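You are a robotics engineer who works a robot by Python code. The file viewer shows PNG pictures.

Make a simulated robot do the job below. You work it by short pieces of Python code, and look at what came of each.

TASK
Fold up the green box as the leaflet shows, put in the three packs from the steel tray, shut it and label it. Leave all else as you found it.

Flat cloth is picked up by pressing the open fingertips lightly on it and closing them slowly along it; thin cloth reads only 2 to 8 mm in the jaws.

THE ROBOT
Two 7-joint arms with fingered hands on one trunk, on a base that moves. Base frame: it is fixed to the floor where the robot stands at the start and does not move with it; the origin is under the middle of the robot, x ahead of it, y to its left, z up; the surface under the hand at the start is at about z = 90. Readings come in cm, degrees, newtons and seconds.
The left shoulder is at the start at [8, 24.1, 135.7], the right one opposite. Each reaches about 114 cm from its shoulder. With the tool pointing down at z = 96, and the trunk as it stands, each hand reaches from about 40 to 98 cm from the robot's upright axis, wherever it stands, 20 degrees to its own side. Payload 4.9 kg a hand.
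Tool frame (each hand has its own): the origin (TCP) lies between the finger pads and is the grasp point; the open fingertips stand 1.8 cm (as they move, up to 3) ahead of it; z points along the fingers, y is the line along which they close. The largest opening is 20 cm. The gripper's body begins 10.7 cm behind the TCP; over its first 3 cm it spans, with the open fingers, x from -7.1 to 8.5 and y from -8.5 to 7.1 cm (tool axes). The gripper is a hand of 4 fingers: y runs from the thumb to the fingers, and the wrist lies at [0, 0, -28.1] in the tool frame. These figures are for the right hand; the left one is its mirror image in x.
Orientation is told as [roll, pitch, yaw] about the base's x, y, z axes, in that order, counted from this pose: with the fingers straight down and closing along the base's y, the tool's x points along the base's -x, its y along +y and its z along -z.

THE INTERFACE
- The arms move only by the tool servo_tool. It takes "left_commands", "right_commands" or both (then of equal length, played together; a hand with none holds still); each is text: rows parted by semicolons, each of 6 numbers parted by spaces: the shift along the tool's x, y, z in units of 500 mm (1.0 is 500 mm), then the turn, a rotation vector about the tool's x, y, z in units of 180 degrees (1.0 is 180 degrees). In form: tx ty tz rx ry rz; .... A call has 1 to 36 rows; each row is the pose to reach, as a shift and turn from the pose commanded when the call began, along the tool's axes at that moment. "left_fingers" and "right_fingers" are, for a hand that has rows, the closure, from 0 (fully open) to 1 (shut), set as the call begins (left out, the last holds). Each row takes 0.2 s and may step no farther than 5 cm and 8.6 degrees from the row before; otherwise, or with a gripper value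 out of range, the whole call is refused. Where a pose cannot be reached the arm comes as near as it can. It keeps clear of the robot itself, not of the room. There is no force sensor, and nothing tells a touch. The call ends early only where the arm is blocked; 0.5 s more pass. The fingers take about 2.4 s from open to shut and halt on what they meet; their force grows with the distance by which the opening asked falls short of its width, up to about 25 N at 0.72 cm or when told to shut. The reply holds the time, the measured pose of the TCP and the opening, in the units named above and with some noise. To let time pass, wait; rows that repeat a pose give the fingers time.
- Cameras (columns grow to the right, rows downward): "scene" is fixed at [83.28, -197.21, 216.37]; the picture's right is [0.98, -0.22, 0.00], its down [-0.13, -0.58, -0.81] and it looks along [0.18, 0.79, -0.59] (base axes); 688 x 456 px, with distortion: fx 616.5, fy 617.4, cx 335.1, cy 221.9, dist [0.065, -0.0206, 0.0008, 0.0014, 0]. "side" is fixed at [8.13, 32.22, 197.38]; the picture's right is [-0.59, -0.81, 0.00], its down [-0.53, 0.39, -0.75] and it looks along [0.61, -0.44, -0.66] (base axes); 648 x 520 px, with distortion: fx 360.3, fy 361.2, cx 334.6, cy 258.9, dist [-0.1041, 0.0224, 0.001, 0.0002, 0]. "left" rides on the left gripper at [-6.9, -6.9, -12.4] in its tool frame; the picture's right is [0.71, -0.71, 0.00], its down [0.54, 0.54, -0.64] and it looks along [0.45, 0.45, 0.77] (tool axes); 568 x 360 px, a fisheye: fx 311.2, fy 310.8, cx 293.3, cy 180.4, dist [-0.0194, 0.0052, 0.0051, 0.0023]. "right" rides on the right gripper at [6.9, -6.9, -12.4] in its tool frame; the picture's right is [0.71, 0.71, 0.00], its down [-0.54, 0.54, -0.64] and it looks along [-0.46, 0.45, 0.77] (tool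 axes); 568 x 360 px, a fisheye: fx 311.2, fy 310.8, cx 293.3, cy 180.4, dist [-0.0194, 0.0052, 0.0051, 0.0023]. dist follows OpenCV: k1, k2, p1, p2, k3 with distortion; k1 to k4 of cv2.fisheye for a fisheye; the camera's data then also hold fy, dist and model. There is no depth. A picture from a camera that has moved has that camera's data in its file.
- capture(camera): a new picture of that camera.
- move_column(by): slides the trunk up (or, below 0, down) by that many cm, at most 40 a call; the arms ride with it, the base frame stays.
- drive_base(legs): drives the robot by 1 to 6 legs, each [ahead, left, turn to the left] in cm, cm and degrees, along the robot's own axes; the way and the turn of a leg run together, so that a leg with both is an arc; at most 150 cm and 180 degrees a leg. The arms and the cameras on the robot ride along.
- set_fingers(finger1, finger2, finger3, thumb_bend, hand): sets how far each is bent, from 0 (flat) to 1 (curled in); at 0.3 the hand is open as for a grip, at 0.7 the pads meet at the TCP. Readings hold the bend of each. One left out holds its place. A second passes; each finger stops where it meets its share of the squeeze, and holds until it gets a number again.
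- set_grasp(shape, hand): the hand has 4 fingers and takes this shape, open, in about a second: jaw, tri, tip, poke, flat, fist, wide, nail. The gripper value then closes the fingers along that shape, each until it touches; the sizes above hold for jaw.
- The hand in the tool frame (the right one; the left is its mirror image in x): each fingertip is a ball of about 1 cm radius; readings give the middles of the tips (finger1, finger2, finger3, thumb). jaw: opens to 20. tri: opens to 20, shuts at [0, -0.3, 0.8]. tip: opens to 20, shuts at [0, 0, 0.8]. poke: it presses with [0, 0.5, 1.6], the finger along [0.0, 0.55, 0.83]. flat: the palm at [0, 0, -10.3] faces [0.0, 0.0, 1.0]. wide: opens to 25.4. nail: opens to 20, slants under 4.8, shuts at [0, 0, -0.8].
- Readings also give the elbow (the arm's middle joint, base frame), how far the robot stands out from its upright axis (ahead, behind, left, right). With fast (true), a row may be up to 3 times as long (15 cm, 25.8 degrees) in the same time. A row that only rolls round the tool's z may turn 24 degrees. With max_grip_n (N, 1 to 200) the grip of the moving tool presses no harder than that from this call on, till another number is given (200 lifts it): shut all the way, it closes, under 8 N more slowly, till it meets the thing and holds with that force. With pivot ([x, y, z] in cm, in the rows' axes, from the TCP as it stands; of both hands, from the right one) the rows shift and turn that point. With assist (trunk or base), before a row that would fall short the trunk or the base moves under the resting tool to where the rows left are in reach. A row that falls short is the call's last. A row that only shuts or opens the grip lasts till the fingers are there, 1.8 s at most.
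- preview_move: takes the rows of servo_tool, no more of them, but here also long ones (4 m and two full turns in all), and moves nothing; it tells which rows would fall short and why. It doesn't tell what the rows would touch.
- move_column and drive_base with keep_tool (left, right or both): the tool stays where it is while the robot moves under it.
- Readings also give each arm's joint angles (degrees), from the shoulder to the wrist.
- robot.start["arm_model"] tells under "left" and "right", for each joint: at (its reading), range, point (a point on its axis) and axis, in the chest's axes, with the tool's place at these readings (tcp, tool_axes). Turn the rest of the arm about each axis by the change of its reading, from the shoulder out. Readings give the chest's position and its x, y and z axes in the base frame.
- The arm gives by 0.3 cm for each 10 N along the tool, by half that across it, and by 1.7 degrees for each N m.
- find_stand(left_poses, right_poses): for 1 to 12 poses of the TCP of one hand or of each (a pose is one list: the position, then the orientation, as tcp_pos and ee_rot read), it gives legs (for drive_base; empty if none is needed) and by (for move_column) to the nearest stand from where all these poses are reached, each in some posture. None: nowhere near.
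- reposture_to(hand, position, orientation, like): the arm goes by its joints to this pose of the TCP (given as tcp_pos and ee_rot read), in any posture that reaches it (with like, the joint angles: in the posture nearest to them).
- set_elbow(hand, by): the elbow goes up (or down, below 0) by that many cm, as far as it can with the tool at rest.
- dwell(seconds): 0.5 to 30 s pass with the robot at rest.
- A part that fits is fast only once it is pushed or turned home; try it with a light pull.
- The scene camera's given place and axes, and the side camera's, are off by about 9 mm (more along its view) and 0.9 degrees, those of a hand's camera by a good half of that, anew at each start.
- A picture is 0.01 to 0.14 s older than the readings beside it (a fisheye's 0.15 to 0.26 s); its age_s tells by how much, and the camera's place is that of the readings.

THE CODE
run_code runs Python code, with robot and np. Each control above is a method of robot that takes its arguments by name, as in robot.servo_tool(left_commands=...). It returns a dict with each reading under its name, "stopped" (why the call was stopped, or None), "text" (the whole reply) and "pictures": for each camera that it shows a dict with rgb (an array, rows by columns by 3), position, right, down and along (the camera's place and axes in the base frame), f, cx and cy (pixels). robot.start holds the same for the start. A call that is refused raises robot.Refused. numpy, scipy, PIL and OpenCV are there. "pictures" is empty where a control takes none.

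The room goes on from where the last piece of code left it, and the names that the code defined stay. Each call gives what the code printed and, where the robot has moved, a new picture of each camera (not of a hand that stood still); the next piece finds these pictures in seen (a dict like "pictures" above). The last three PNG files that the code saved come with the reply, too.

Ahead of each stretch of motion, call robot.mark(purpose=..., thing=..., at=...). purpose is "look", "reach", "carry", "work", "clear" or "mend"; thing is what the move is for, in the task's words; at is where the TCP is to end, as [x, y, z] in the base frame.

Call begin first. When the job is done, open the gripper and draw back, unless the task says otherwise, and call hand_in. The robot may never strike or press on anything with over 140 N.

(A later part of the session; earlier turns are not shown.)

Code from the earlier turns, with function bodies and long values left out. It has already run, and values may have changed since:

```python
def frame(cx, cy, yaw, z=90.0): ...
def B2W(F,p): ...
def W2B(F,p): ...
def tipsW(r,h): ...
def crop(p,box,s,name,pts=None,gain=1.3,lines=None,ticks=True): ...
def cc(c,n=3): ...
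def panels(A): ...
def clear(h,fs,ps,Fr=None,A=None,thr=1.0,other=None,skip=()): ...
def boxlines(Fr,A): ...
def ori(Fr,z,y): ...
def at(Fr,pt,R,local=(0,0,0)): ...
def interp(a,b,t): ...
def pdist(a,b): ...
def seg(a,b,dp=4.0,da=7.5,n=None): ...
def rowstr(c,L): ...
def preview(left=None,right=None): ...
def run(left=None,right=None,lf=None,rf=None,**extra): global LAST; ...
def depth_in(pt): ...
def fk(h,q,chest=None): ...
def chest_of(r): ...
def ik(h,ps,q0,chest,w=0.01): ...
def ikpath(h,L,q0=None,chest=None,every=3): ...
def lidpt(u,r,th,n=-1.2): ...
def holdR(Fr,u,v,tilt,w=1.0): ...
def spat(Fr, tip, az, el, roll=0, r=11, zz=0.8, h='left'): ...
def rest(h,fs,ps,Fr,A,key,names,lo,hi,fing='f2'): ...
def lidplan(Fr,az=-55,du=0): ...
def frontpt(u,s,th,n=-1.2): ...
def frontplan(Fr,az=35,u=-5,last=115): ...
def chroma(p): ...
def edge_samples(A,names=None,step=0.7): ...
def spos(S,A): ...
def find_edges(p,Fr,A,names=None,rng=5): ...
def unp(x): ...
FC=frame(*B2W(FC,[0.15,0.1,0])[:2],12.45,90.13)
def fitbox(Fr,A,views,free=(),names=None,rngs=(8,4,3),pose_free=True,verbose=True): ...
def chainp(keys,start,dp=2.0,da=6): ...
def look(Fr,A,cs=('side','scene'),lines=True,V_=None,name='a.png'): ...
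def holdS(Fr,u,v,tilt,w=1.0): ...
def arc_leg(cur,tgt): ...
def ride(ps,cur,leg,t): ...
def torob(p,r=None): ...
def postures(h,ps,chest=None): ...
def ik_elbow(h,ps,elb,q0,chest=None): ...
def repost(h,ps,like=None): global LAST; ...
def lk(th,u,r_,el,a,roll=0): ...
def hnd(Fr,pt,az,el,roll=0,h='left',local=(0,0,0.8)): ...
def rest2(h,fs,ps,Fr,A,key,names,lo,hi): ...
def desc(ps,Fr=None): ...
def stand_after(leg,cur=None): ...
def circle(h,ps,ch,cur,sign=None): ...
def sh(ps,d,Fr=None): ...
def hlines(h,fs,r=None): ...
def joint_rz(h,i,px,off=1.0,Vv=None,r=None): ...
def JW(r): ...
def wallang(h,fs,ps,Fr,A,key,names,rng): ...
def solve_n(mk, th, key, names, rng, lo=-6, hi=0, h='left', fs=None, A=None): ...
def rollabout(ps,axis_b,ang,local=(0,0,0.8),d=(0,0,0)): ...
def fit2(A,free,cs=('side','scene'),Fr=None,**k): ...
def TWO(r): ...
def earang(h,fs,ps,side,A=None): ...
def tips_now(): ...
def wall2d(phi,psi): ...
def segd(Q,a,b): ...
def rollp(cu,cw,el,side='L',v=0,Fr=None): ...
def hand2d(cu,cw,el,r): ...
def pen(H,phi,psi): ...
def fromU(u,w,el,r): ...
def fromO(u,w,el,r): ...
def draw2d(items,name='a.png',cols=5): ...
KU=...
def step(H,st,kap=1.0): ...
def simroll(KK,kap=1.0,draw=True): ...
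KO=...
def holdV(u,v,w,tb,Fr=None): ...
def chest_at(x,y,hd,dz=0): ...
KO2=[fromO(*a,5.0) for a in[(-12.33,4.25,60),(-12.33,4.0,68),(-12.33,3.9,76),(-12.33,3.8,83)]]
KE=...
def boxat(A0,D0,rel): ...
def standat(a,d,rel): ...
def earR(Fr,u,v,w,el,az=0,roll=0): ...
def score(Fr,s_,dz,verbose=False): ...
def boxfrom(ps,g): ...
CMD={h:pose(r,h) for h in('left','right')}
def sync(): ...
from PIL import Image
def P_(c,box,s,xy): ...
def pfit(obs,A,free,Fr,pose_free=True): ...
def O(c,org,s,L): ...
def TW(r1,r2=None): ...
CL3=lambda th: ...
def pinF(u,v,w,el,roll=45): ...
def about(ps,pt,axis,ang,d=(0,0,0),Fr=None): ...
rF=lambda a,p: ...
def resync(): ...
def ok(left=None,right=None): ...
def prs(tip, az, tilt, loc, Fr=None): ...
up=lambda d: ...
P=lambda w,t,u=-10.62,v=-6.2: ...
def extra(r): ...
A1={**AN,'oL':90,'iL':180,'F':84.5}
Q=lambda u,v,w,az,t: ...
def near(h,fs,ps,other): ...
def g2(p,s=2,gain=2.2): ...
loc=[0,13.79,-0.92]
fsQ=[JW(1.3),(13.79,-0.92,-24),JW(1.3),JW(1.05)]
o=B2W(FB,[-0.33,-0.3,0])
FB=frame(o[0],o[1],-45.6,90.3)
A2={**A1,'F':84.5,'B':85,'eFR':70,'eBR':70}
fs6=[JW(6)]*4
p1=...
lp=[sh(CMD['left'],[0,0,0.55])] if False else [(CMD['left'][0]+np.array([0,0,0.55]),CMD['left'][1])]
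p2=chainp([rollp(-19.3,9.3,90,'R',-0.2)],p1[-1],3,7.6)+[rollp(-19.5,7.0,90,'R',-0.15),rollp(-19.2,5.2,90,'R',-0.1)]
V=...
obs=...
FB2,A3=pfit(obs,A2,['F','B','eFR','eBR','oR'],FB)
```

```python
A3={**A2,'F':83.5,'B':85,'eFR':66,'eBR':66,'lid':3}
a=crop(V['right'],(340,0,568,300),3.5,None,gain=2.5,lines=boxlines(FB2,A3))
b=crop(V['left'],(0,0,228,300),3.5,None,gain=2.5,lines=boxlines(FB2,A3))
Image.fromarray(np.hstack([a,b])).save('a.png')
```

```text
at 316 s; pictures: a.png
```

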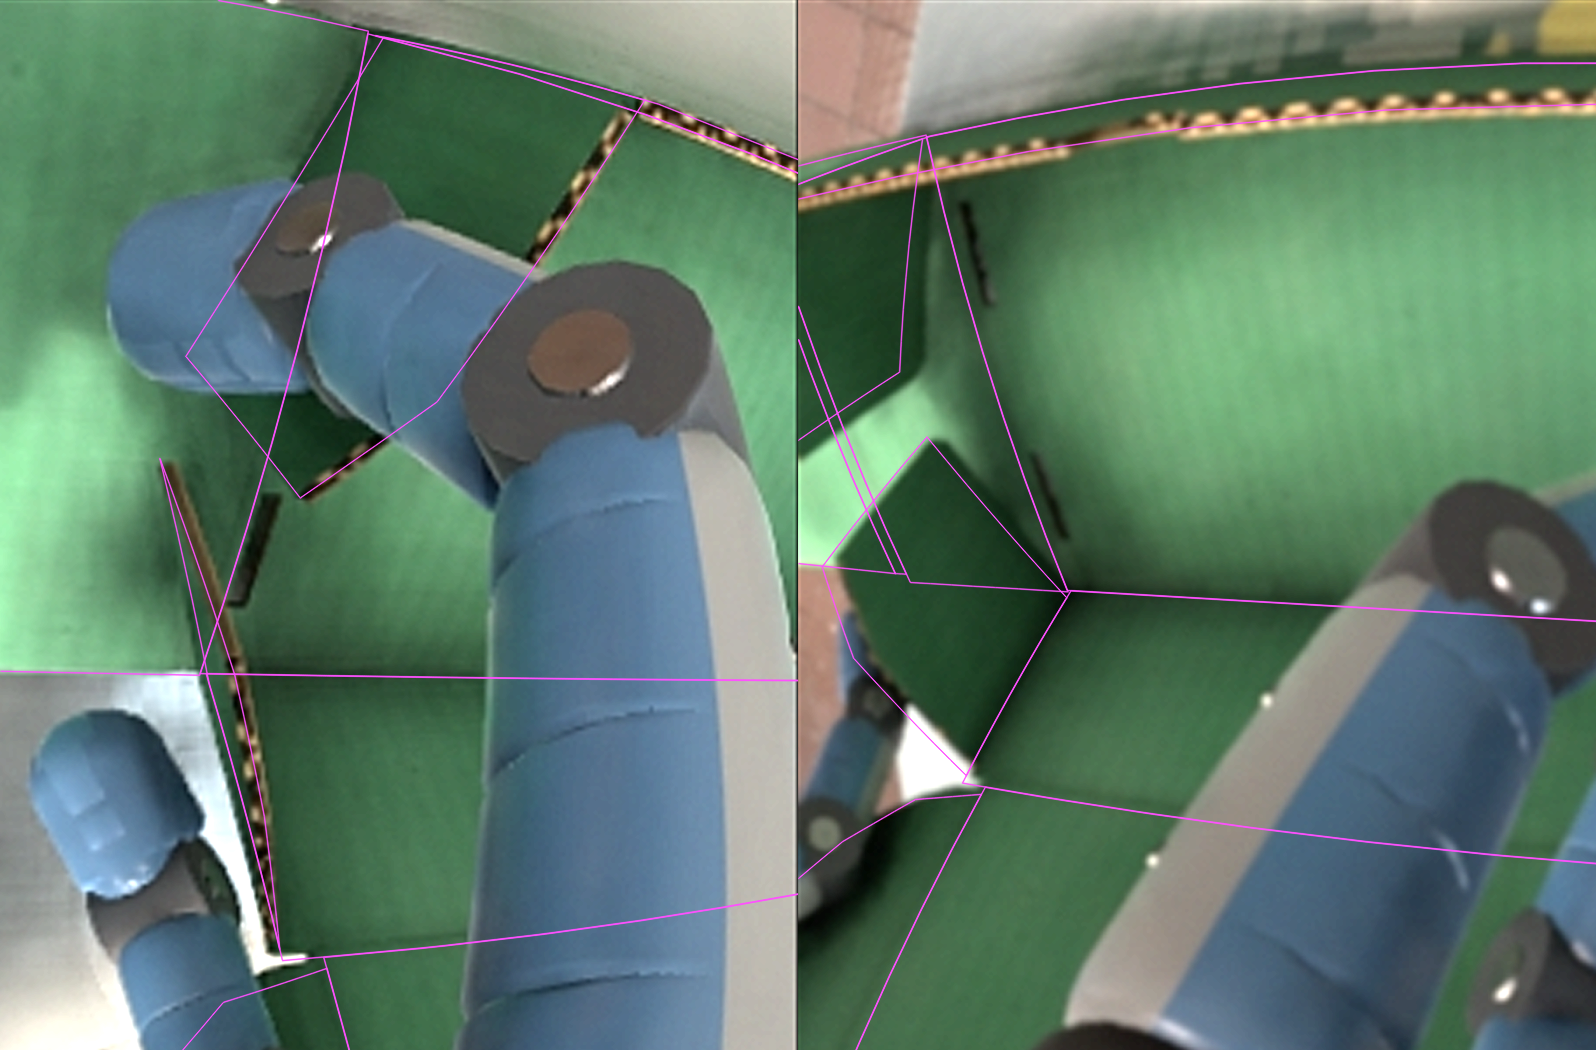

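```python
FB=FB2; A2=A3
print(W2B(FB,CMD['right'][0]))
pe=[rollp(-cu,5.0,90,'R',-0.15) for cu in(18.6,17.2,15.6,14,12.5,11.3)]
robot.mark(purpose='work',thing='green box, right ears',at=list(map(float,pe[-1][0])))
if ok(right=pe):
    r=run(right=pe); print(extra(r),r['right_fingertips']); print(W2B(FB,tipsW(r,'right')))
    V={c:cc(c,4) for c in('side','scene','left','right')}
    A3={**A2,'eFR':158,'eBR':158}
    a=crop(V['right'],(0,0,568,360),2,None,gain=2.5,lines=boxlines(FB,A3)); b=crop(V['left'],(0,0,568,360),2,None,gain=2.5,lines=boxlines(FB,A3))
    Image.fromarray(np.vstack([a,b])).save('b.png')
    look(FB,A3,name='a.png')
```

```text
[19.5   0.86  6.  ]
right err [0.04 0.31 0.13] 0.2 pos [ 64.38 -21.59  96.23] j [-8.7, 79.3, -76.4, 60.0, 73.6, -96.0, 51.0]
[] [[6.1, 0.15, 0.79], [0.09, 5.96, 0.77], [-6.0, 0.04, 0.75], [-0.01, -5.99, 0.8]]
[[ 6.66 -4.57  5.14]
 [ 6.77  3.78  5.17]
 [15.26  3.93  5.18]
 [15.32 -4.57  5.12]]
at 318 s; pictures: scene, right, side, b.png, a.png
```

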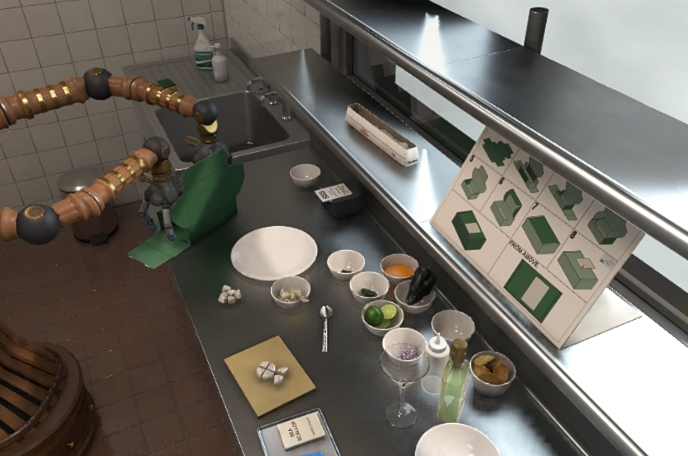

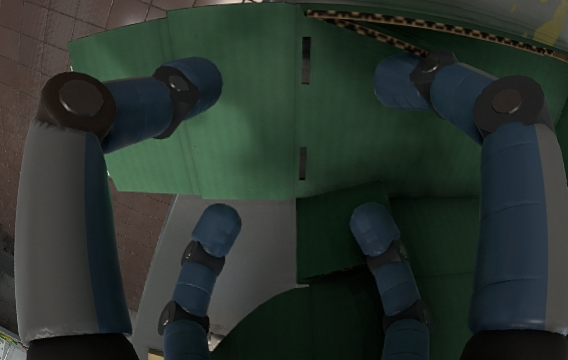

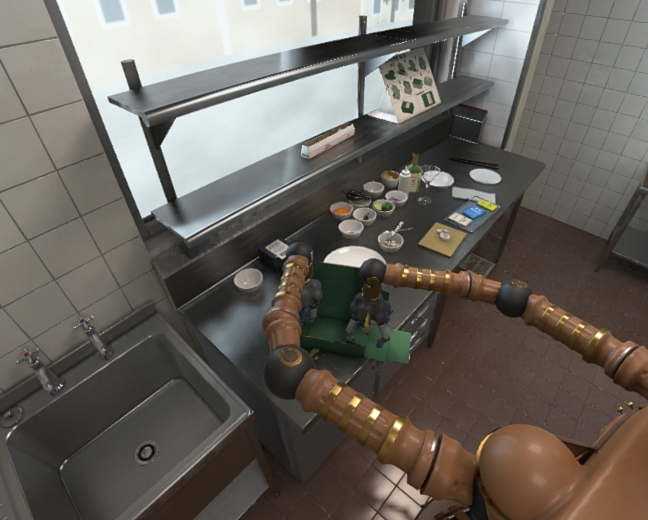

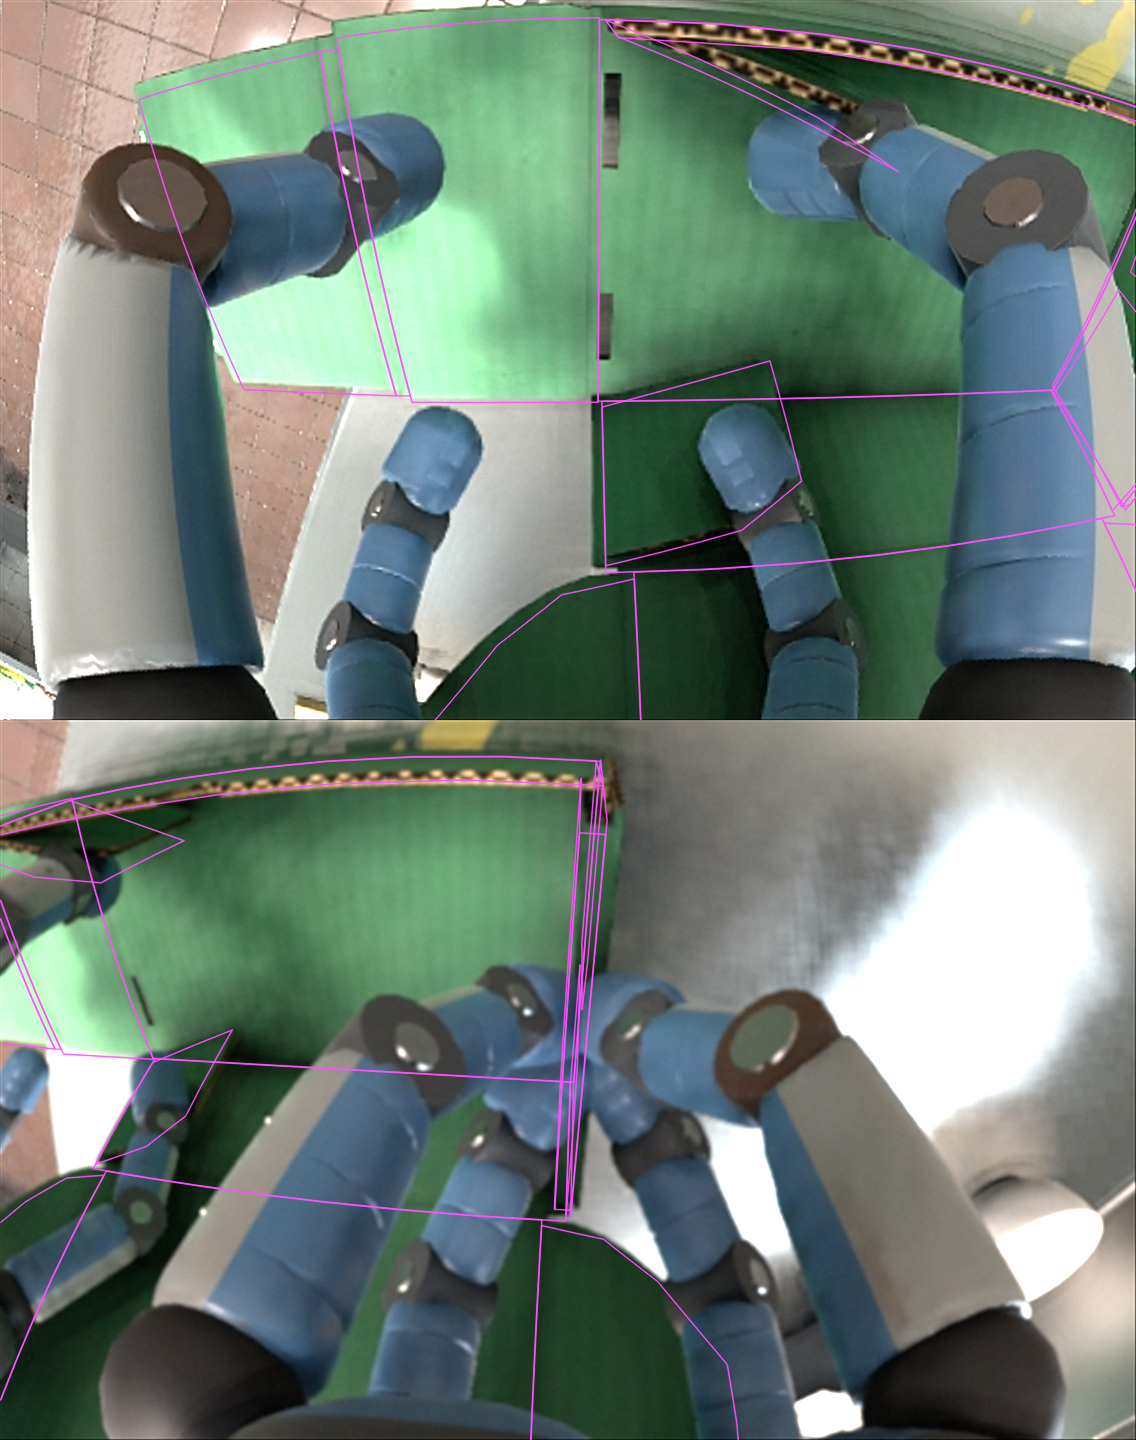

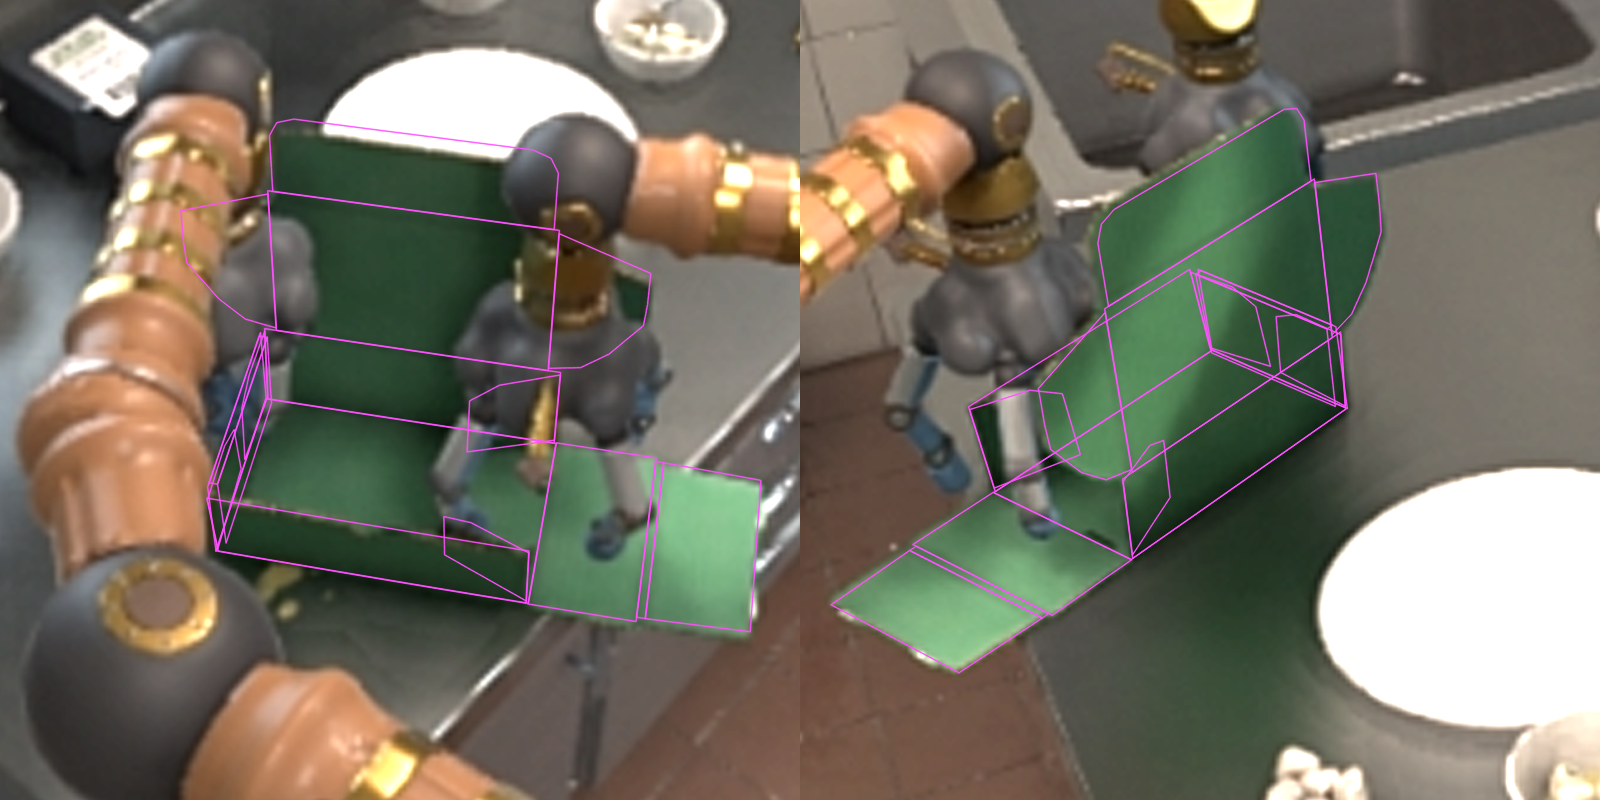

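```python
print('KU',KU); print('KO',KO); print('KO2',KO2); print('KE',KE)
print([np.round(W2B(FB,B2W(FC,[a,0,0])),1) for a in(25,30,35,40,45)])
```

```text
KU [(np.float64(-21.6), np.float64(-6.935533905932737), 0, 5.0), (np.float64(-21.4), np.float64(-5.035533905932738), 0, 5.0), (np.float64(-21.261703574699133), np.float64(-3.3349954269941207), 1, 5.0), (np.float64(-21.085035547796338), np.float64(-1.6306885795906307), 3, 5.0), (np.float64(-20.93087319570266), np.float64(-0.009180572330949932), 7, 5.0), (np.float64(-20.595322079808053), np.float64(1.555081599025923), 13, 5.0), (np.float64(-20.009223813239878), np.float64(3.077684878056627), 20, 5.0), (np.float64(-19.105098804800516), np.float64(4.449816223324747), 27, 5.0), (np.float64(-17.873547526103426), np.float64(5.601697202177249), 32, 5.0), (np.float64(-16.2770454701778), np.float64(6.668909552939478), 34, 5.0), (np.float64(-14.577045470177797), np.float64(7.468909552939479), 34, 5.0), (np.float64(-12.977045470177798), np.float64(8.068909552939479), 34, 5.0), (np.float64(-11.477045470177798), np.float64(8.36890955293948), 34, 5.0)]
KO [(np.float64(-10.251865311112732), np.float64(8.260307014088422), 36, 5.0), (np.float64(-9.874011778202231), np.float64(7.543250253984187), 44, 5.0), (np.float64(-9.543961262383826), np.float64(6.776692020590436), 52, 5.0), (np.float64(-9.268137821521028), np.float64(6.067766952966369), 60, 5.0), (np.float64(-9.051910045145714), np.float64(5.424434312407916), 68, 5.0), (np.float64(-8.899486560969585), np.float64(4.855323064480145), 76, 5.0), (np.float64(-8.82081942766905), np.float64(4.4308731957026595), 83, 5.0)]
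KO2 [(np.float64(-9.268137821521028), np.float64(6.017766952966369), 60, 5.0), (np.float64(-9.051910045145714), np.float64(5.3244343124079165), 68, 5.0), (np.float64(-8.899486560969585), np.float64(4.7553230644801445), 76, 5.0), (np.float64(-8.82081942766905), np.float64(4.230873195702659), 83, 5.0)]
KE [(np.float64(-17.050123947144602), np.float64(7.277716825141184), 26, 5.0), (np.float64(-15.140167371899254), np.float64(7.521691151714431), 28, 5.0), (np.float64(-13.379065423309179), np.float64(7.83054405468916), 31, 5.0), (np.float64(-11.622954529822202), np.float64(8.03109044706052), 34, 5.0), (np.float64(-10.17501641974845), np.float64(7.947625896589817), 39, 5.0), (np.float64(-9.786749746015813), np.float64(7.3559882217977695), 46, 5.0), (np.float64(-9.50639707574591), np.float64(6.727737419453762), 53, 5.0), (np.float64(-9.268137821521028), np.float64(6.017766952966369), 60, 5.0), (np.float64(-9.051910045145714), np.float64(5.3244343124079165), 68, 5.0), (np.float64(-8.899486560969585), np.float64(4.7553230644801445), 76, 5.0), (np.float64(-8.82081942766905), np.float64(4.230873195702659), 83, 5.0)]
[array([  9. , -13.9,  -0.2]), array([11.5, -9.5, -0.2]), array([13.9, -5.2, -0.2]), array([16.4, -0.8, -0.2]), array([18.8,  3.5, -0.2])]
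at 318 s; pictures: none, as the robot has not moved
```

```python
import linecache
ks=[k for k in linecache.cache if not k.endswith('.py')]
print(len(ks),ks[-5:])
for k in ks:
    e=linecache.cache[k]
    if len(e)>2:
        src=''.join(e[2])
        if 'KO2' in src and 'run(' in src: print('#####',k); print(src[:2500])
```

```text
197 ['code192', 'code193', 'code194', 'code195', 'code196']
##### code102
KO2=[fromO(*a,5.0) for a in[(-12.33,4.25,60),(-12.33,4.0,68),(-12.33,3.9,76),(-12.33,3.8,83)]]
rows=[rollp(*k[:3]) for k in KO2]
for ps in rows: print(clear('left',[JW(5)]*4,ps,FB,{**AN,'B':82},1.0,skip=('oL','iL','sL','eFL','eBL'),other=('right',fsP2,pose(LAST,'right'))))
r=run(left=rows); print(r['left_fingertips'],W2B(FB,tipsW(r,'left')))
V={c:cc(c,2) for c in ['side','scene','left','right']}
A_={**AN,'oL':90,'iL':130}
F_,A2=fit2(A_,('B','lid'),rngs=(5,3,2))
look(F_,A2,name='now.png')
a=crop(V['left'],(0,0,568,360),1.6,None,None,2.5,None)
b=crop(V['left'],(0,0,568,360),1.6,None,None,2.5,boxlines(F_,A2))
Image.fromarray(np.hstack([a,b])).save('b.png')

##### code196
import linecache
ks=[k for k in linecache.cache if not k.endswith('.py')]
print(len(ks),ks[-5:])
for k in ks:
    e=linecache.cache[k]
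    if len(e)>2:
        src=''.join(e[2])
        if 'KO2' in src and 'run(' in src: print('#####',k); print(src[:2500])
at 318 s; pictures: none, as the robot has not moved
```

```python
mid=tuple((np.array(KU[-1])+np.array(KO[0]))/2)
RK=KU+[mid]+KO[:3]+KO2
fsC=[JW(1.3)]*4
AL={**A2,'eFR':90,'eBR':90}
for t,w in((3.5,3.9),(1.5,3.4)):
    hL=Q(9.45,-1.0,w,177.5,t); print('cluster',np.round(W2B(FB,hL[0]+hL[1]@np.array([0,0,.85])),2),clear('left',fsC,hL,FB,AL,0.8))
for k in RK:
    ps=rollp(*k[:3],'R',-1.0); print(np.round(k[:3],1),near('right',[JW(5)]*4,ps,('left',fsC,hL))[:4],clear('right',[JW(5)]*4,ps,FB,AL,0.9,skip=('oR','iR','sR','eFR','eBR')))
for k,r_ in((fromO(-12.27,2.9,88,3.6),3.6),((-10.8,2.1,90),2),((-10.8,1.2,90),1.7)):
    ps=rollp(*k[:3],'R',-1.0); print(np.round(k[:3],1),near('right',[JW(r_)]*4,ps,('left',fsC,hL))[:4],near('right',[JW(r_)]*4,ps,('left',fsQ,hL))[:4])
```

```text
cluster [-4.19 -0.4   1.29] {'counter': (0.41, 'f3d'), 'base': (0.16, 'f3d'), 'eFL': (0.45, 'f3p'), 'eBL': (0.57, 'f3p'), 'oL': (0.15, 'f3p'), 'sL': (-0.45, 'f3p'), 'iL': (-0.45, 'f3p')}
cluster [-4.28 -0.4   1.27] {'counter': (0.44, 'f3d'), 'base': (0.19, 'f3d'), 'eFL': (0.55, 'f3p'), 'eBL': (0.68, 'f3p'), 'oL': (0.31, 'f3p'), 'sL': (-0.28, 'f3p'), 'iL': (-0.28, 'f3p')}
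[-21.6  -6.9   0. ] (np.float64(21.33), 'f1d', array([21.6,  2.5, -3.4]), 'f1p') {}
[-21.4  -5.    0. ] (np.float64(20.38), 'f1d', array([21.4,  2.5, -1.5]), 'f1p') {}
[-21.3  -3.3   1. ] (np.float64(19.62), 'f1d', array([21.2,  2.5,  0.2]), 'f1p') {}
[-21.1  -1.6   3. ] (np.float64(18.87), 'f1d', array([20.9,  2.5,  1.9]), 'f1p') {}
[-20.9  -0.    7. ] (np.float64(18.16), 'f1d', array([20.5,  2.5,  3.5]), 'f1p') {}
[-20.6   1.6  13. ] (np.float64(17.28), 'f1d', array([19.8,  2.5,  5. ]), 'f1p') {}
[-20.    3.1  20. ] (np.float64(16.21), 'f1d', array([18.8,  2.5,  6.4]), 'f1p') {}
[-19.1   4.4  27. ] (np.float64(14.89), 'f1d', array([17.5,  2.5,  7.6]), 'f1p') {}
[-17.9   5.6  32. ] (np.float64(13.39), 'f1d', array([16. ,  2.5,  8.6]), 'f1p') {}
[-16.3   6.7  34. ] (np.float64(11.69), 'f1d', array([14.3,  2.5,  9.6]), 'f1p') {}
[-14.6   7.5  34. ] (np.float64(10.02), 'f1d', array([12.6,  2.5, 10.4]), 'f1p') {}
[-13.    8.1  34. ] (np.float64(8.43), 'f1d', array([11. ,  2.5, 11. ]), 'body') {}
[-11.5   8.4  34. ] (np.float64(6.93), 'f1d', array([ 9.5,  2.5, 11.3]), 'body') {}
[-10.9   8.3  35. ] (np.float64(6.34), 'f1d', array([ 8.8,  2.5, 11.2]), 'body') {}
[-10.3   8.3  36. ] (np.float64(5.77), 'f1d', array([ 8.2,  2.5, 11.1]), 'body') {}
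[-9.9  7.5 44. ] (np.float64(5.15), 'f1d', array([ 7.4,  2.5, 10.1]), 'f1p') {}
[-9.5  6.8 52. ] (np.float64(4.6), 'f1d', array([6.8, 2.5, 9. ]), 'f1p') {}
[-9.3  6.  60. ] (np.float64(4.15), 'f1d', array([6.2, 2.5, 7.8]), 'f1p') {}
[-9.1  5.3 68. ] (np.float64(3.8), 'f1p', array([ 5.9,  4.8, 12.9]), 'body') {}
[-8.9  4.8 76. ] (np.float64(3.09), 'f1p', array([ 5. ,  4.6, 12.3]), 'body') {}
[-8.8  4.2 83. ] (np.float64(1.33), 'body', array([ 5. , -1. , 17.5]), 'body') {}
[-9.7  3.  88. ] (np.float64(1.05), 'body', array([ 4.8, -1. , 15.9]), 'body') (np.float64(1.05), 'body', array([ 4.8, -1. , 15.9]), 'body')
[-10.8   2.1  90. ] (np.float64(1.68), 'body', array([ 5.4, -1. , 14.8]), 'body') (np.float64(-0.13), 'f0d', array([ 9.1, -2.7,  2.5]), 'f1d')
[-10.8   1.2  90. ] (np.float64(1.64), 'body', array([ 5.4, -1. , 13.9]), 'body') (np.float64(0.1), 'body', array([ 5.4, -1. , 13.9]), 'f1p')
at 318 s; pictures: none, as the robot has not moved
```

```python
def holdL(u,w,t=5,v=-0.4,az=177.5): return prs([u,v,w],az,t,[0,0,0.85])
print(clear('left',fsC,holdL(-3.5,1.15),FB,AL,0.8),near('right',[JW(3.6)]*4,rollp(*fromO(-12.27,2.9,88,3.6)[:3],'R',-1.0),('left',fsC,holdL(-3.5,1.15)))[:4])
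l0=CMD['left']; l1=(l0[0]+np.array([0,0,2.3]),l0[1])
PL=[l0,l0,l0]+seg(l0,l1,1.2,7)+seg(l1,holdL(-4.0,9.8,3),1.5,7.8)+chainp([holdL(-3.5,5.0,4.5),holdL(-3.5,1.6)],holdL(-4.0,9.8,3),2.5,7)+[holdL(-3.5,1.0),holdL(-3.5,0.5)]
KRr=[(-14,5.0,90,-0.15),(-17,5.0,90,-0.2),(-20,5.2,86,-0.3),(-26.5,5.2,52,-0.7),(-30,2.0,22,-1),(-29.8,-3.5,5,-1),(-27.5,-6.9,0,-1),(-24.5,-7.1,0,-1),(-21.6,-6.9,0,-1)]
PR=chainp([rollp(cu,cw,el,'R',v) for cu,cw,el,v in KRr],CMD['right'],3.4,8.2)
print(len(PL),len(PR))
for i,ps in enumerate(PR):
    c_=clear('right',[JW(6 if i<3 else 5)]*4,ps,FB,AL,1.3,skip=('eFR','eBR','lid','dR','tk'))
    if c_: print('R',i,c_)
for i,ps in enumerate(PL[4:]):
    c_=clear('left',fsC,ps,FB,AL,0.6)
    if c_: print('L',i+4,c_)
print(preview(left=PL,right=PR)[:500])
print(preview(right=PR[::3]+[rollp(*k[:3],'R',-1.0) for k in RK[1:]]+[rollp(-10.8,1.2,90,'R',-1)])[:600])
```

```text
{'counter': (0.24, 'f3d'), 'base': (-0.01, 'f3d'), 'oL': (0.63, 'f3p'), 'sL': (0.05, 'f3p'), 'iL': (0.05, 'f3p')} (np.float64(1.16), 'body', array([ 4.8, -1. , 15.9]), 'body')
18 19
R 18 {'iR': (0.34, 'f1m')}
L 14 {'sL': (0.5, 'f3p'), 'iL': (0.5, 'f3p')}
L 15 {'base': (0.44, 'f3d'), 'sL': (0.1, 'f3p'), 'iL': (0.1, 'f3p')}
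L 16 {'counter': (0.09, 'f3d'), 'base': (-0.16, 'f3d'), 'sL': (0.01, 'f3p'), 'iL': (0.01, 'f3p')}
L 17 {'counter': (-0.41, 'f3d'), 'base': (-0.66, 'f3d'), 'oL': (0.53, 'f3p'), 'sL': (-0.06, 'f3p'), 'iL': (-0.06, 'f3p')}
every row is in reach
left fingertips at the last pose, as now bent (base frame): [[74.5, -11.0, 90.9], [74.6, -12.3, 91.2], [75.8, -12.5, 90.8], [75.8, -11.2, 90.9]]
right fingertips at the last pose, as now bent (base frame): [[53.4, -24.9, 87.8], [59.0, -31.2, 87.7], [59.1, -31.3, 79.2], [53.4, -25.0, 79.1]]
every row is in reach
right fingertips at the last pose, as now bent (base frame): [[64.7, -14.8, 91.4], [70.2, -21.1, 91.5], [63.9, -26.9, 91.5], [58.2, -20.6, 91.5]]
at 318 s; pictures: scene, side
```

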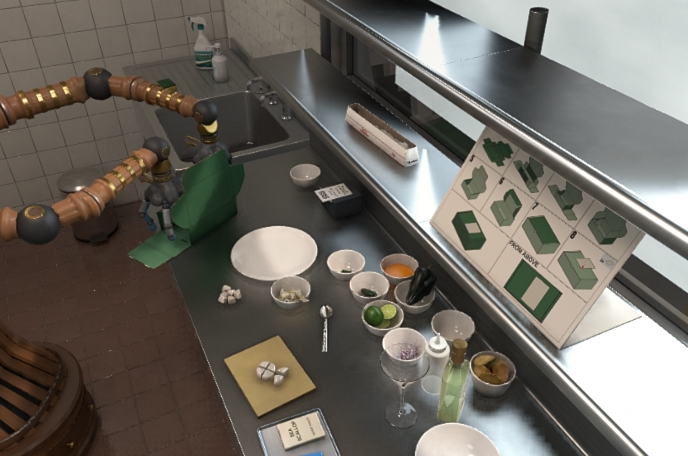

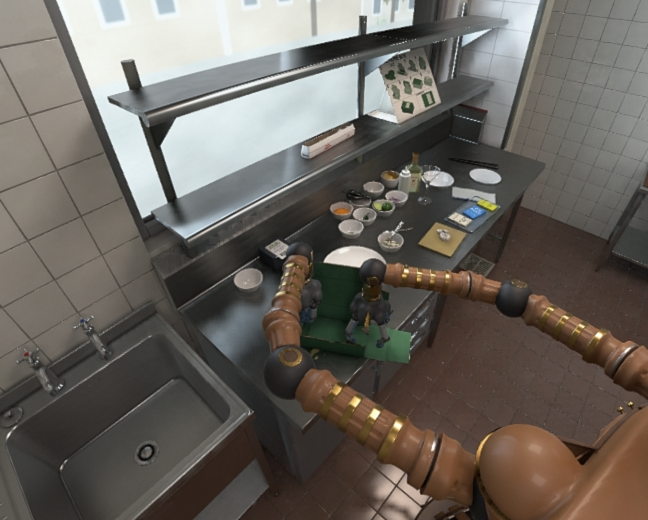

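```python
r=robot.dwell(seconds=3.5); LAST=r
robot.mark(purpose='clear',thing='green box, right ears',at=list(map(float,PR[2][0])))
if ok(right=PR[:3]):
    r=run(right=PR[:3])
    V={c:cc(c,4) for c in('side','scene','left','right')}
    a=crop(V['right'],(340,0,568,300),3.5,None,gain=2.5,lines=boxlines(FB,AL))
    b=crop(V['left'],(0,0,228,300),3.5,None,gain=2.5,lines=boxlines(FB,AL))
    Image.fromarray(np.hstack([a,b])).save('a.png')
```

```text
right err [0.09 0.02 0.25] 0.1 pos [ 57.8  -27.61  96.55] j [6.6, 75.3, -77.2, 85.3, 72.7, -97.1, 59.7]
at 323 s; pictures: scene, right, side, a.png
```

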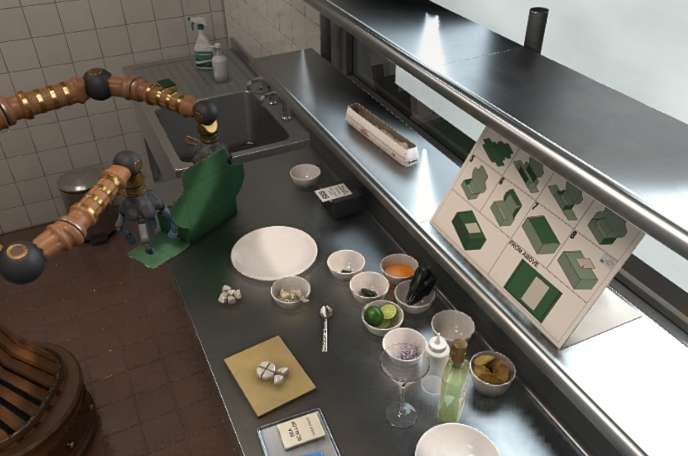

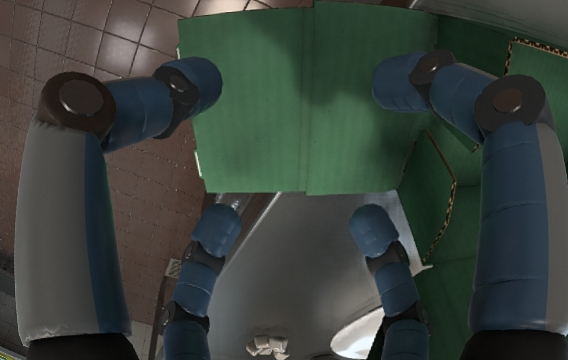

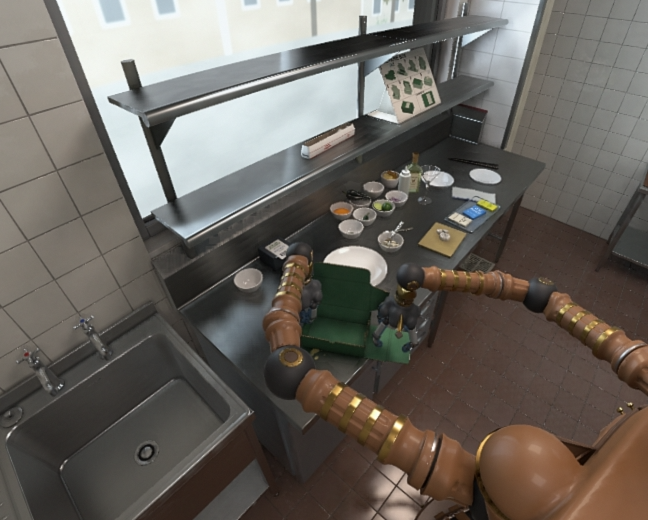

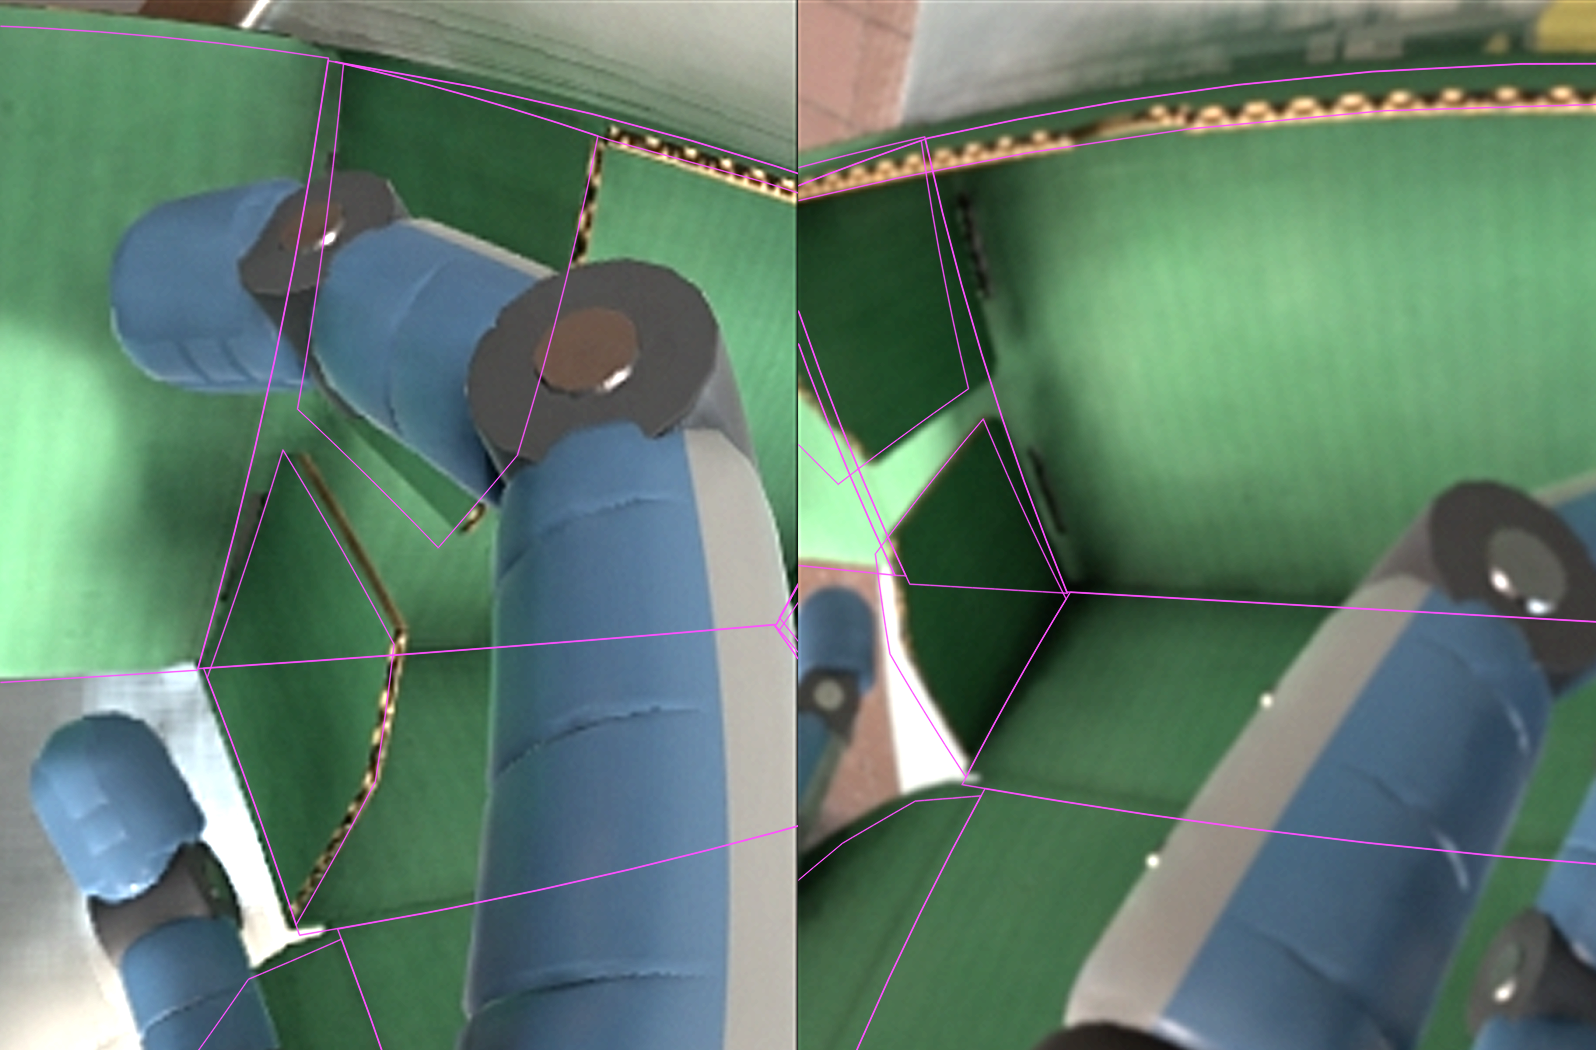

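```python
obs=O('right',(340,0),3.5,[((603,132),('F',2)),((460,532),('eFR',2)),((300,455),('eBR',1)),((403,635),('eBR',2)),((376,780),('eBR',3)),((293,918),('eBR',4)),((196,664),(0,[11.15,7.15,0])),((340,52),(0,[11.15,-7.15,0])),((262,494),(0,[10.62,2.3,.1]))])
obs+=O('left',(-228,0),3.5,[((996,372),('eFR',1)),((872,463),('eFR',2)),((996,420),('eBR',1)),((893,545),('eBR',2)),((972,775),('eBR',4)),((965,200),(0,[10.62,-5.15,0.1])),((1063,535),(0,[10.62,5.15,0.1]))])
obs+=O('right',(0,0),1,[((206.5,191.5),('iR',2)),((306,194.5),('oR',2)),((178.5,19),('iR',3))])
obs+=O('left',(0,0),2,[((603,64),('F',3)),((598,105),(0,[-10.85,-6.8,7.57])),((558,494),(0,[-10.45,6.8,7.57]))])
FB2,A3=pfit(obs,AL,['F','B','eFR','eBR','oR'],FB)
pl_=panels(A3); print(np.round(pl_['eFR'],2),np.round(pl_['eBR'],2))
```

```text
[ 72.79 -14.35 -48.42] {'F': np.float64(85.2), 'B': np.float64(84.5), 'eFR': np.float64(98.0), 'eBR': np.float64(92.9), 'oR': np.float64(-0.9)}
[[0.15, 0.15], [0.35, 0.06], [0.03, -0.22], [0.2, 0.07], [0.24, -0.06], [0.09, 0.05], [0.07, -0.0], [-0.14, -0.07], [0.14, 0.03], [-0.03, 0.1], [-0.14, 0.33], [-0.2, -0.18], [-0.32, 0.16], [-0.24, -0.05], [-0.34, 0.06], [-0.24, 0.06], [0.18, -0.01], [0.13, -0.06], [-0.06, 0.18], [0.07, 0.14], [-0.04, 0.13], [-0.21, -0.16]]
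[[11.   -7.13  0.3 ]
 [10.07 -0.56  0.85]
 [10.07 -1.01  6.13]
 [10.37 -3.23  7.15]
 [11.   -7.69  7.03]] [[11.    7.13  0.3 ]
 [10.67  0.52  0.94]
 [10.67  1.03  6.21]
 [10.77  3.28  7.2 ]
 [11.    7.78  7.02]]
at 323 s; pictures: none, as the robot has not moved
```

```python
FB=FB2; AL={**A3}
l0=CMD['left']; l1=(l0[0]+np.array([0,0,2.3]),l0[1])
PL=seg(l0,l1,1.2,7)+seg(l1,holdL(-4.0,9.8,3),1.5,7.8)+chainp([holdL(-3.45,5.0,4.5),holdL(-3.45,1.6)],holdL(-4.0,9.8,3),2.5,7)+[holdL(-3.45,1.0),holdL(-3.45,0.5)]
PR=chainp([rollp(cu,cw,el,'R',v) for cu,cw,el,v in KRr[3:]],CMD['right'],3.4,8.2)
robot.mark(purpose='reach',thing='green box, right side wall and floor',at=list(map(float,PR[-1][0])))
if ok(left=PL,right=PR):
    r=run(left=PL,right=PR,rf=0.6); print(extra(r)); print(W2B(FB,tipsW(r,'right')),W2B(FB,tipsW(r,'left')))
    V={c:cc(c,4) for c in('side','scene','left','right')}
    a=crop(V['right'],(0,0,568,360),2,None,gain=2.5,lines=boxlines(FB,AL)); b=crop(V['left'],(0,0,568,360),2,None,gain=2.5,lines=boxlines(FB,AL))
    Image.fromarray(np.vstack([a,b])).save('b.png')
    look(FB,AL,name='a.png')
```

```text
left err [-0.12  0.08  0.57] 0.4 pos [ 75.05 -11.63  92.22] j [46.4, 88.0, -98.3, 74.8, 95.2, -81.8, -95.1]
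right err [0.1  0.02 0.1 ] 0.4 pos [ 55.47 -28.45  83.5 ] j [48.0, 46.7, -115.8, 95.7, 59.0, 14.8, 28.7]
[]
[[ 21.58  -4.37  -3.32]
 [ 21.53   2.54  -3.24]
 [ 21.41   2.57 -10.28]
 [ 21.56  -4.48 -10.33]] [[-3.45 -1.37  1.17]
 [-2.74 -0.48  1.49]
 [-3.42  0.52  1.15]
 [-4.35 -0.47  1.13]]
at 327 s; pictures: scene, right, left, side, b.png, a.png
```

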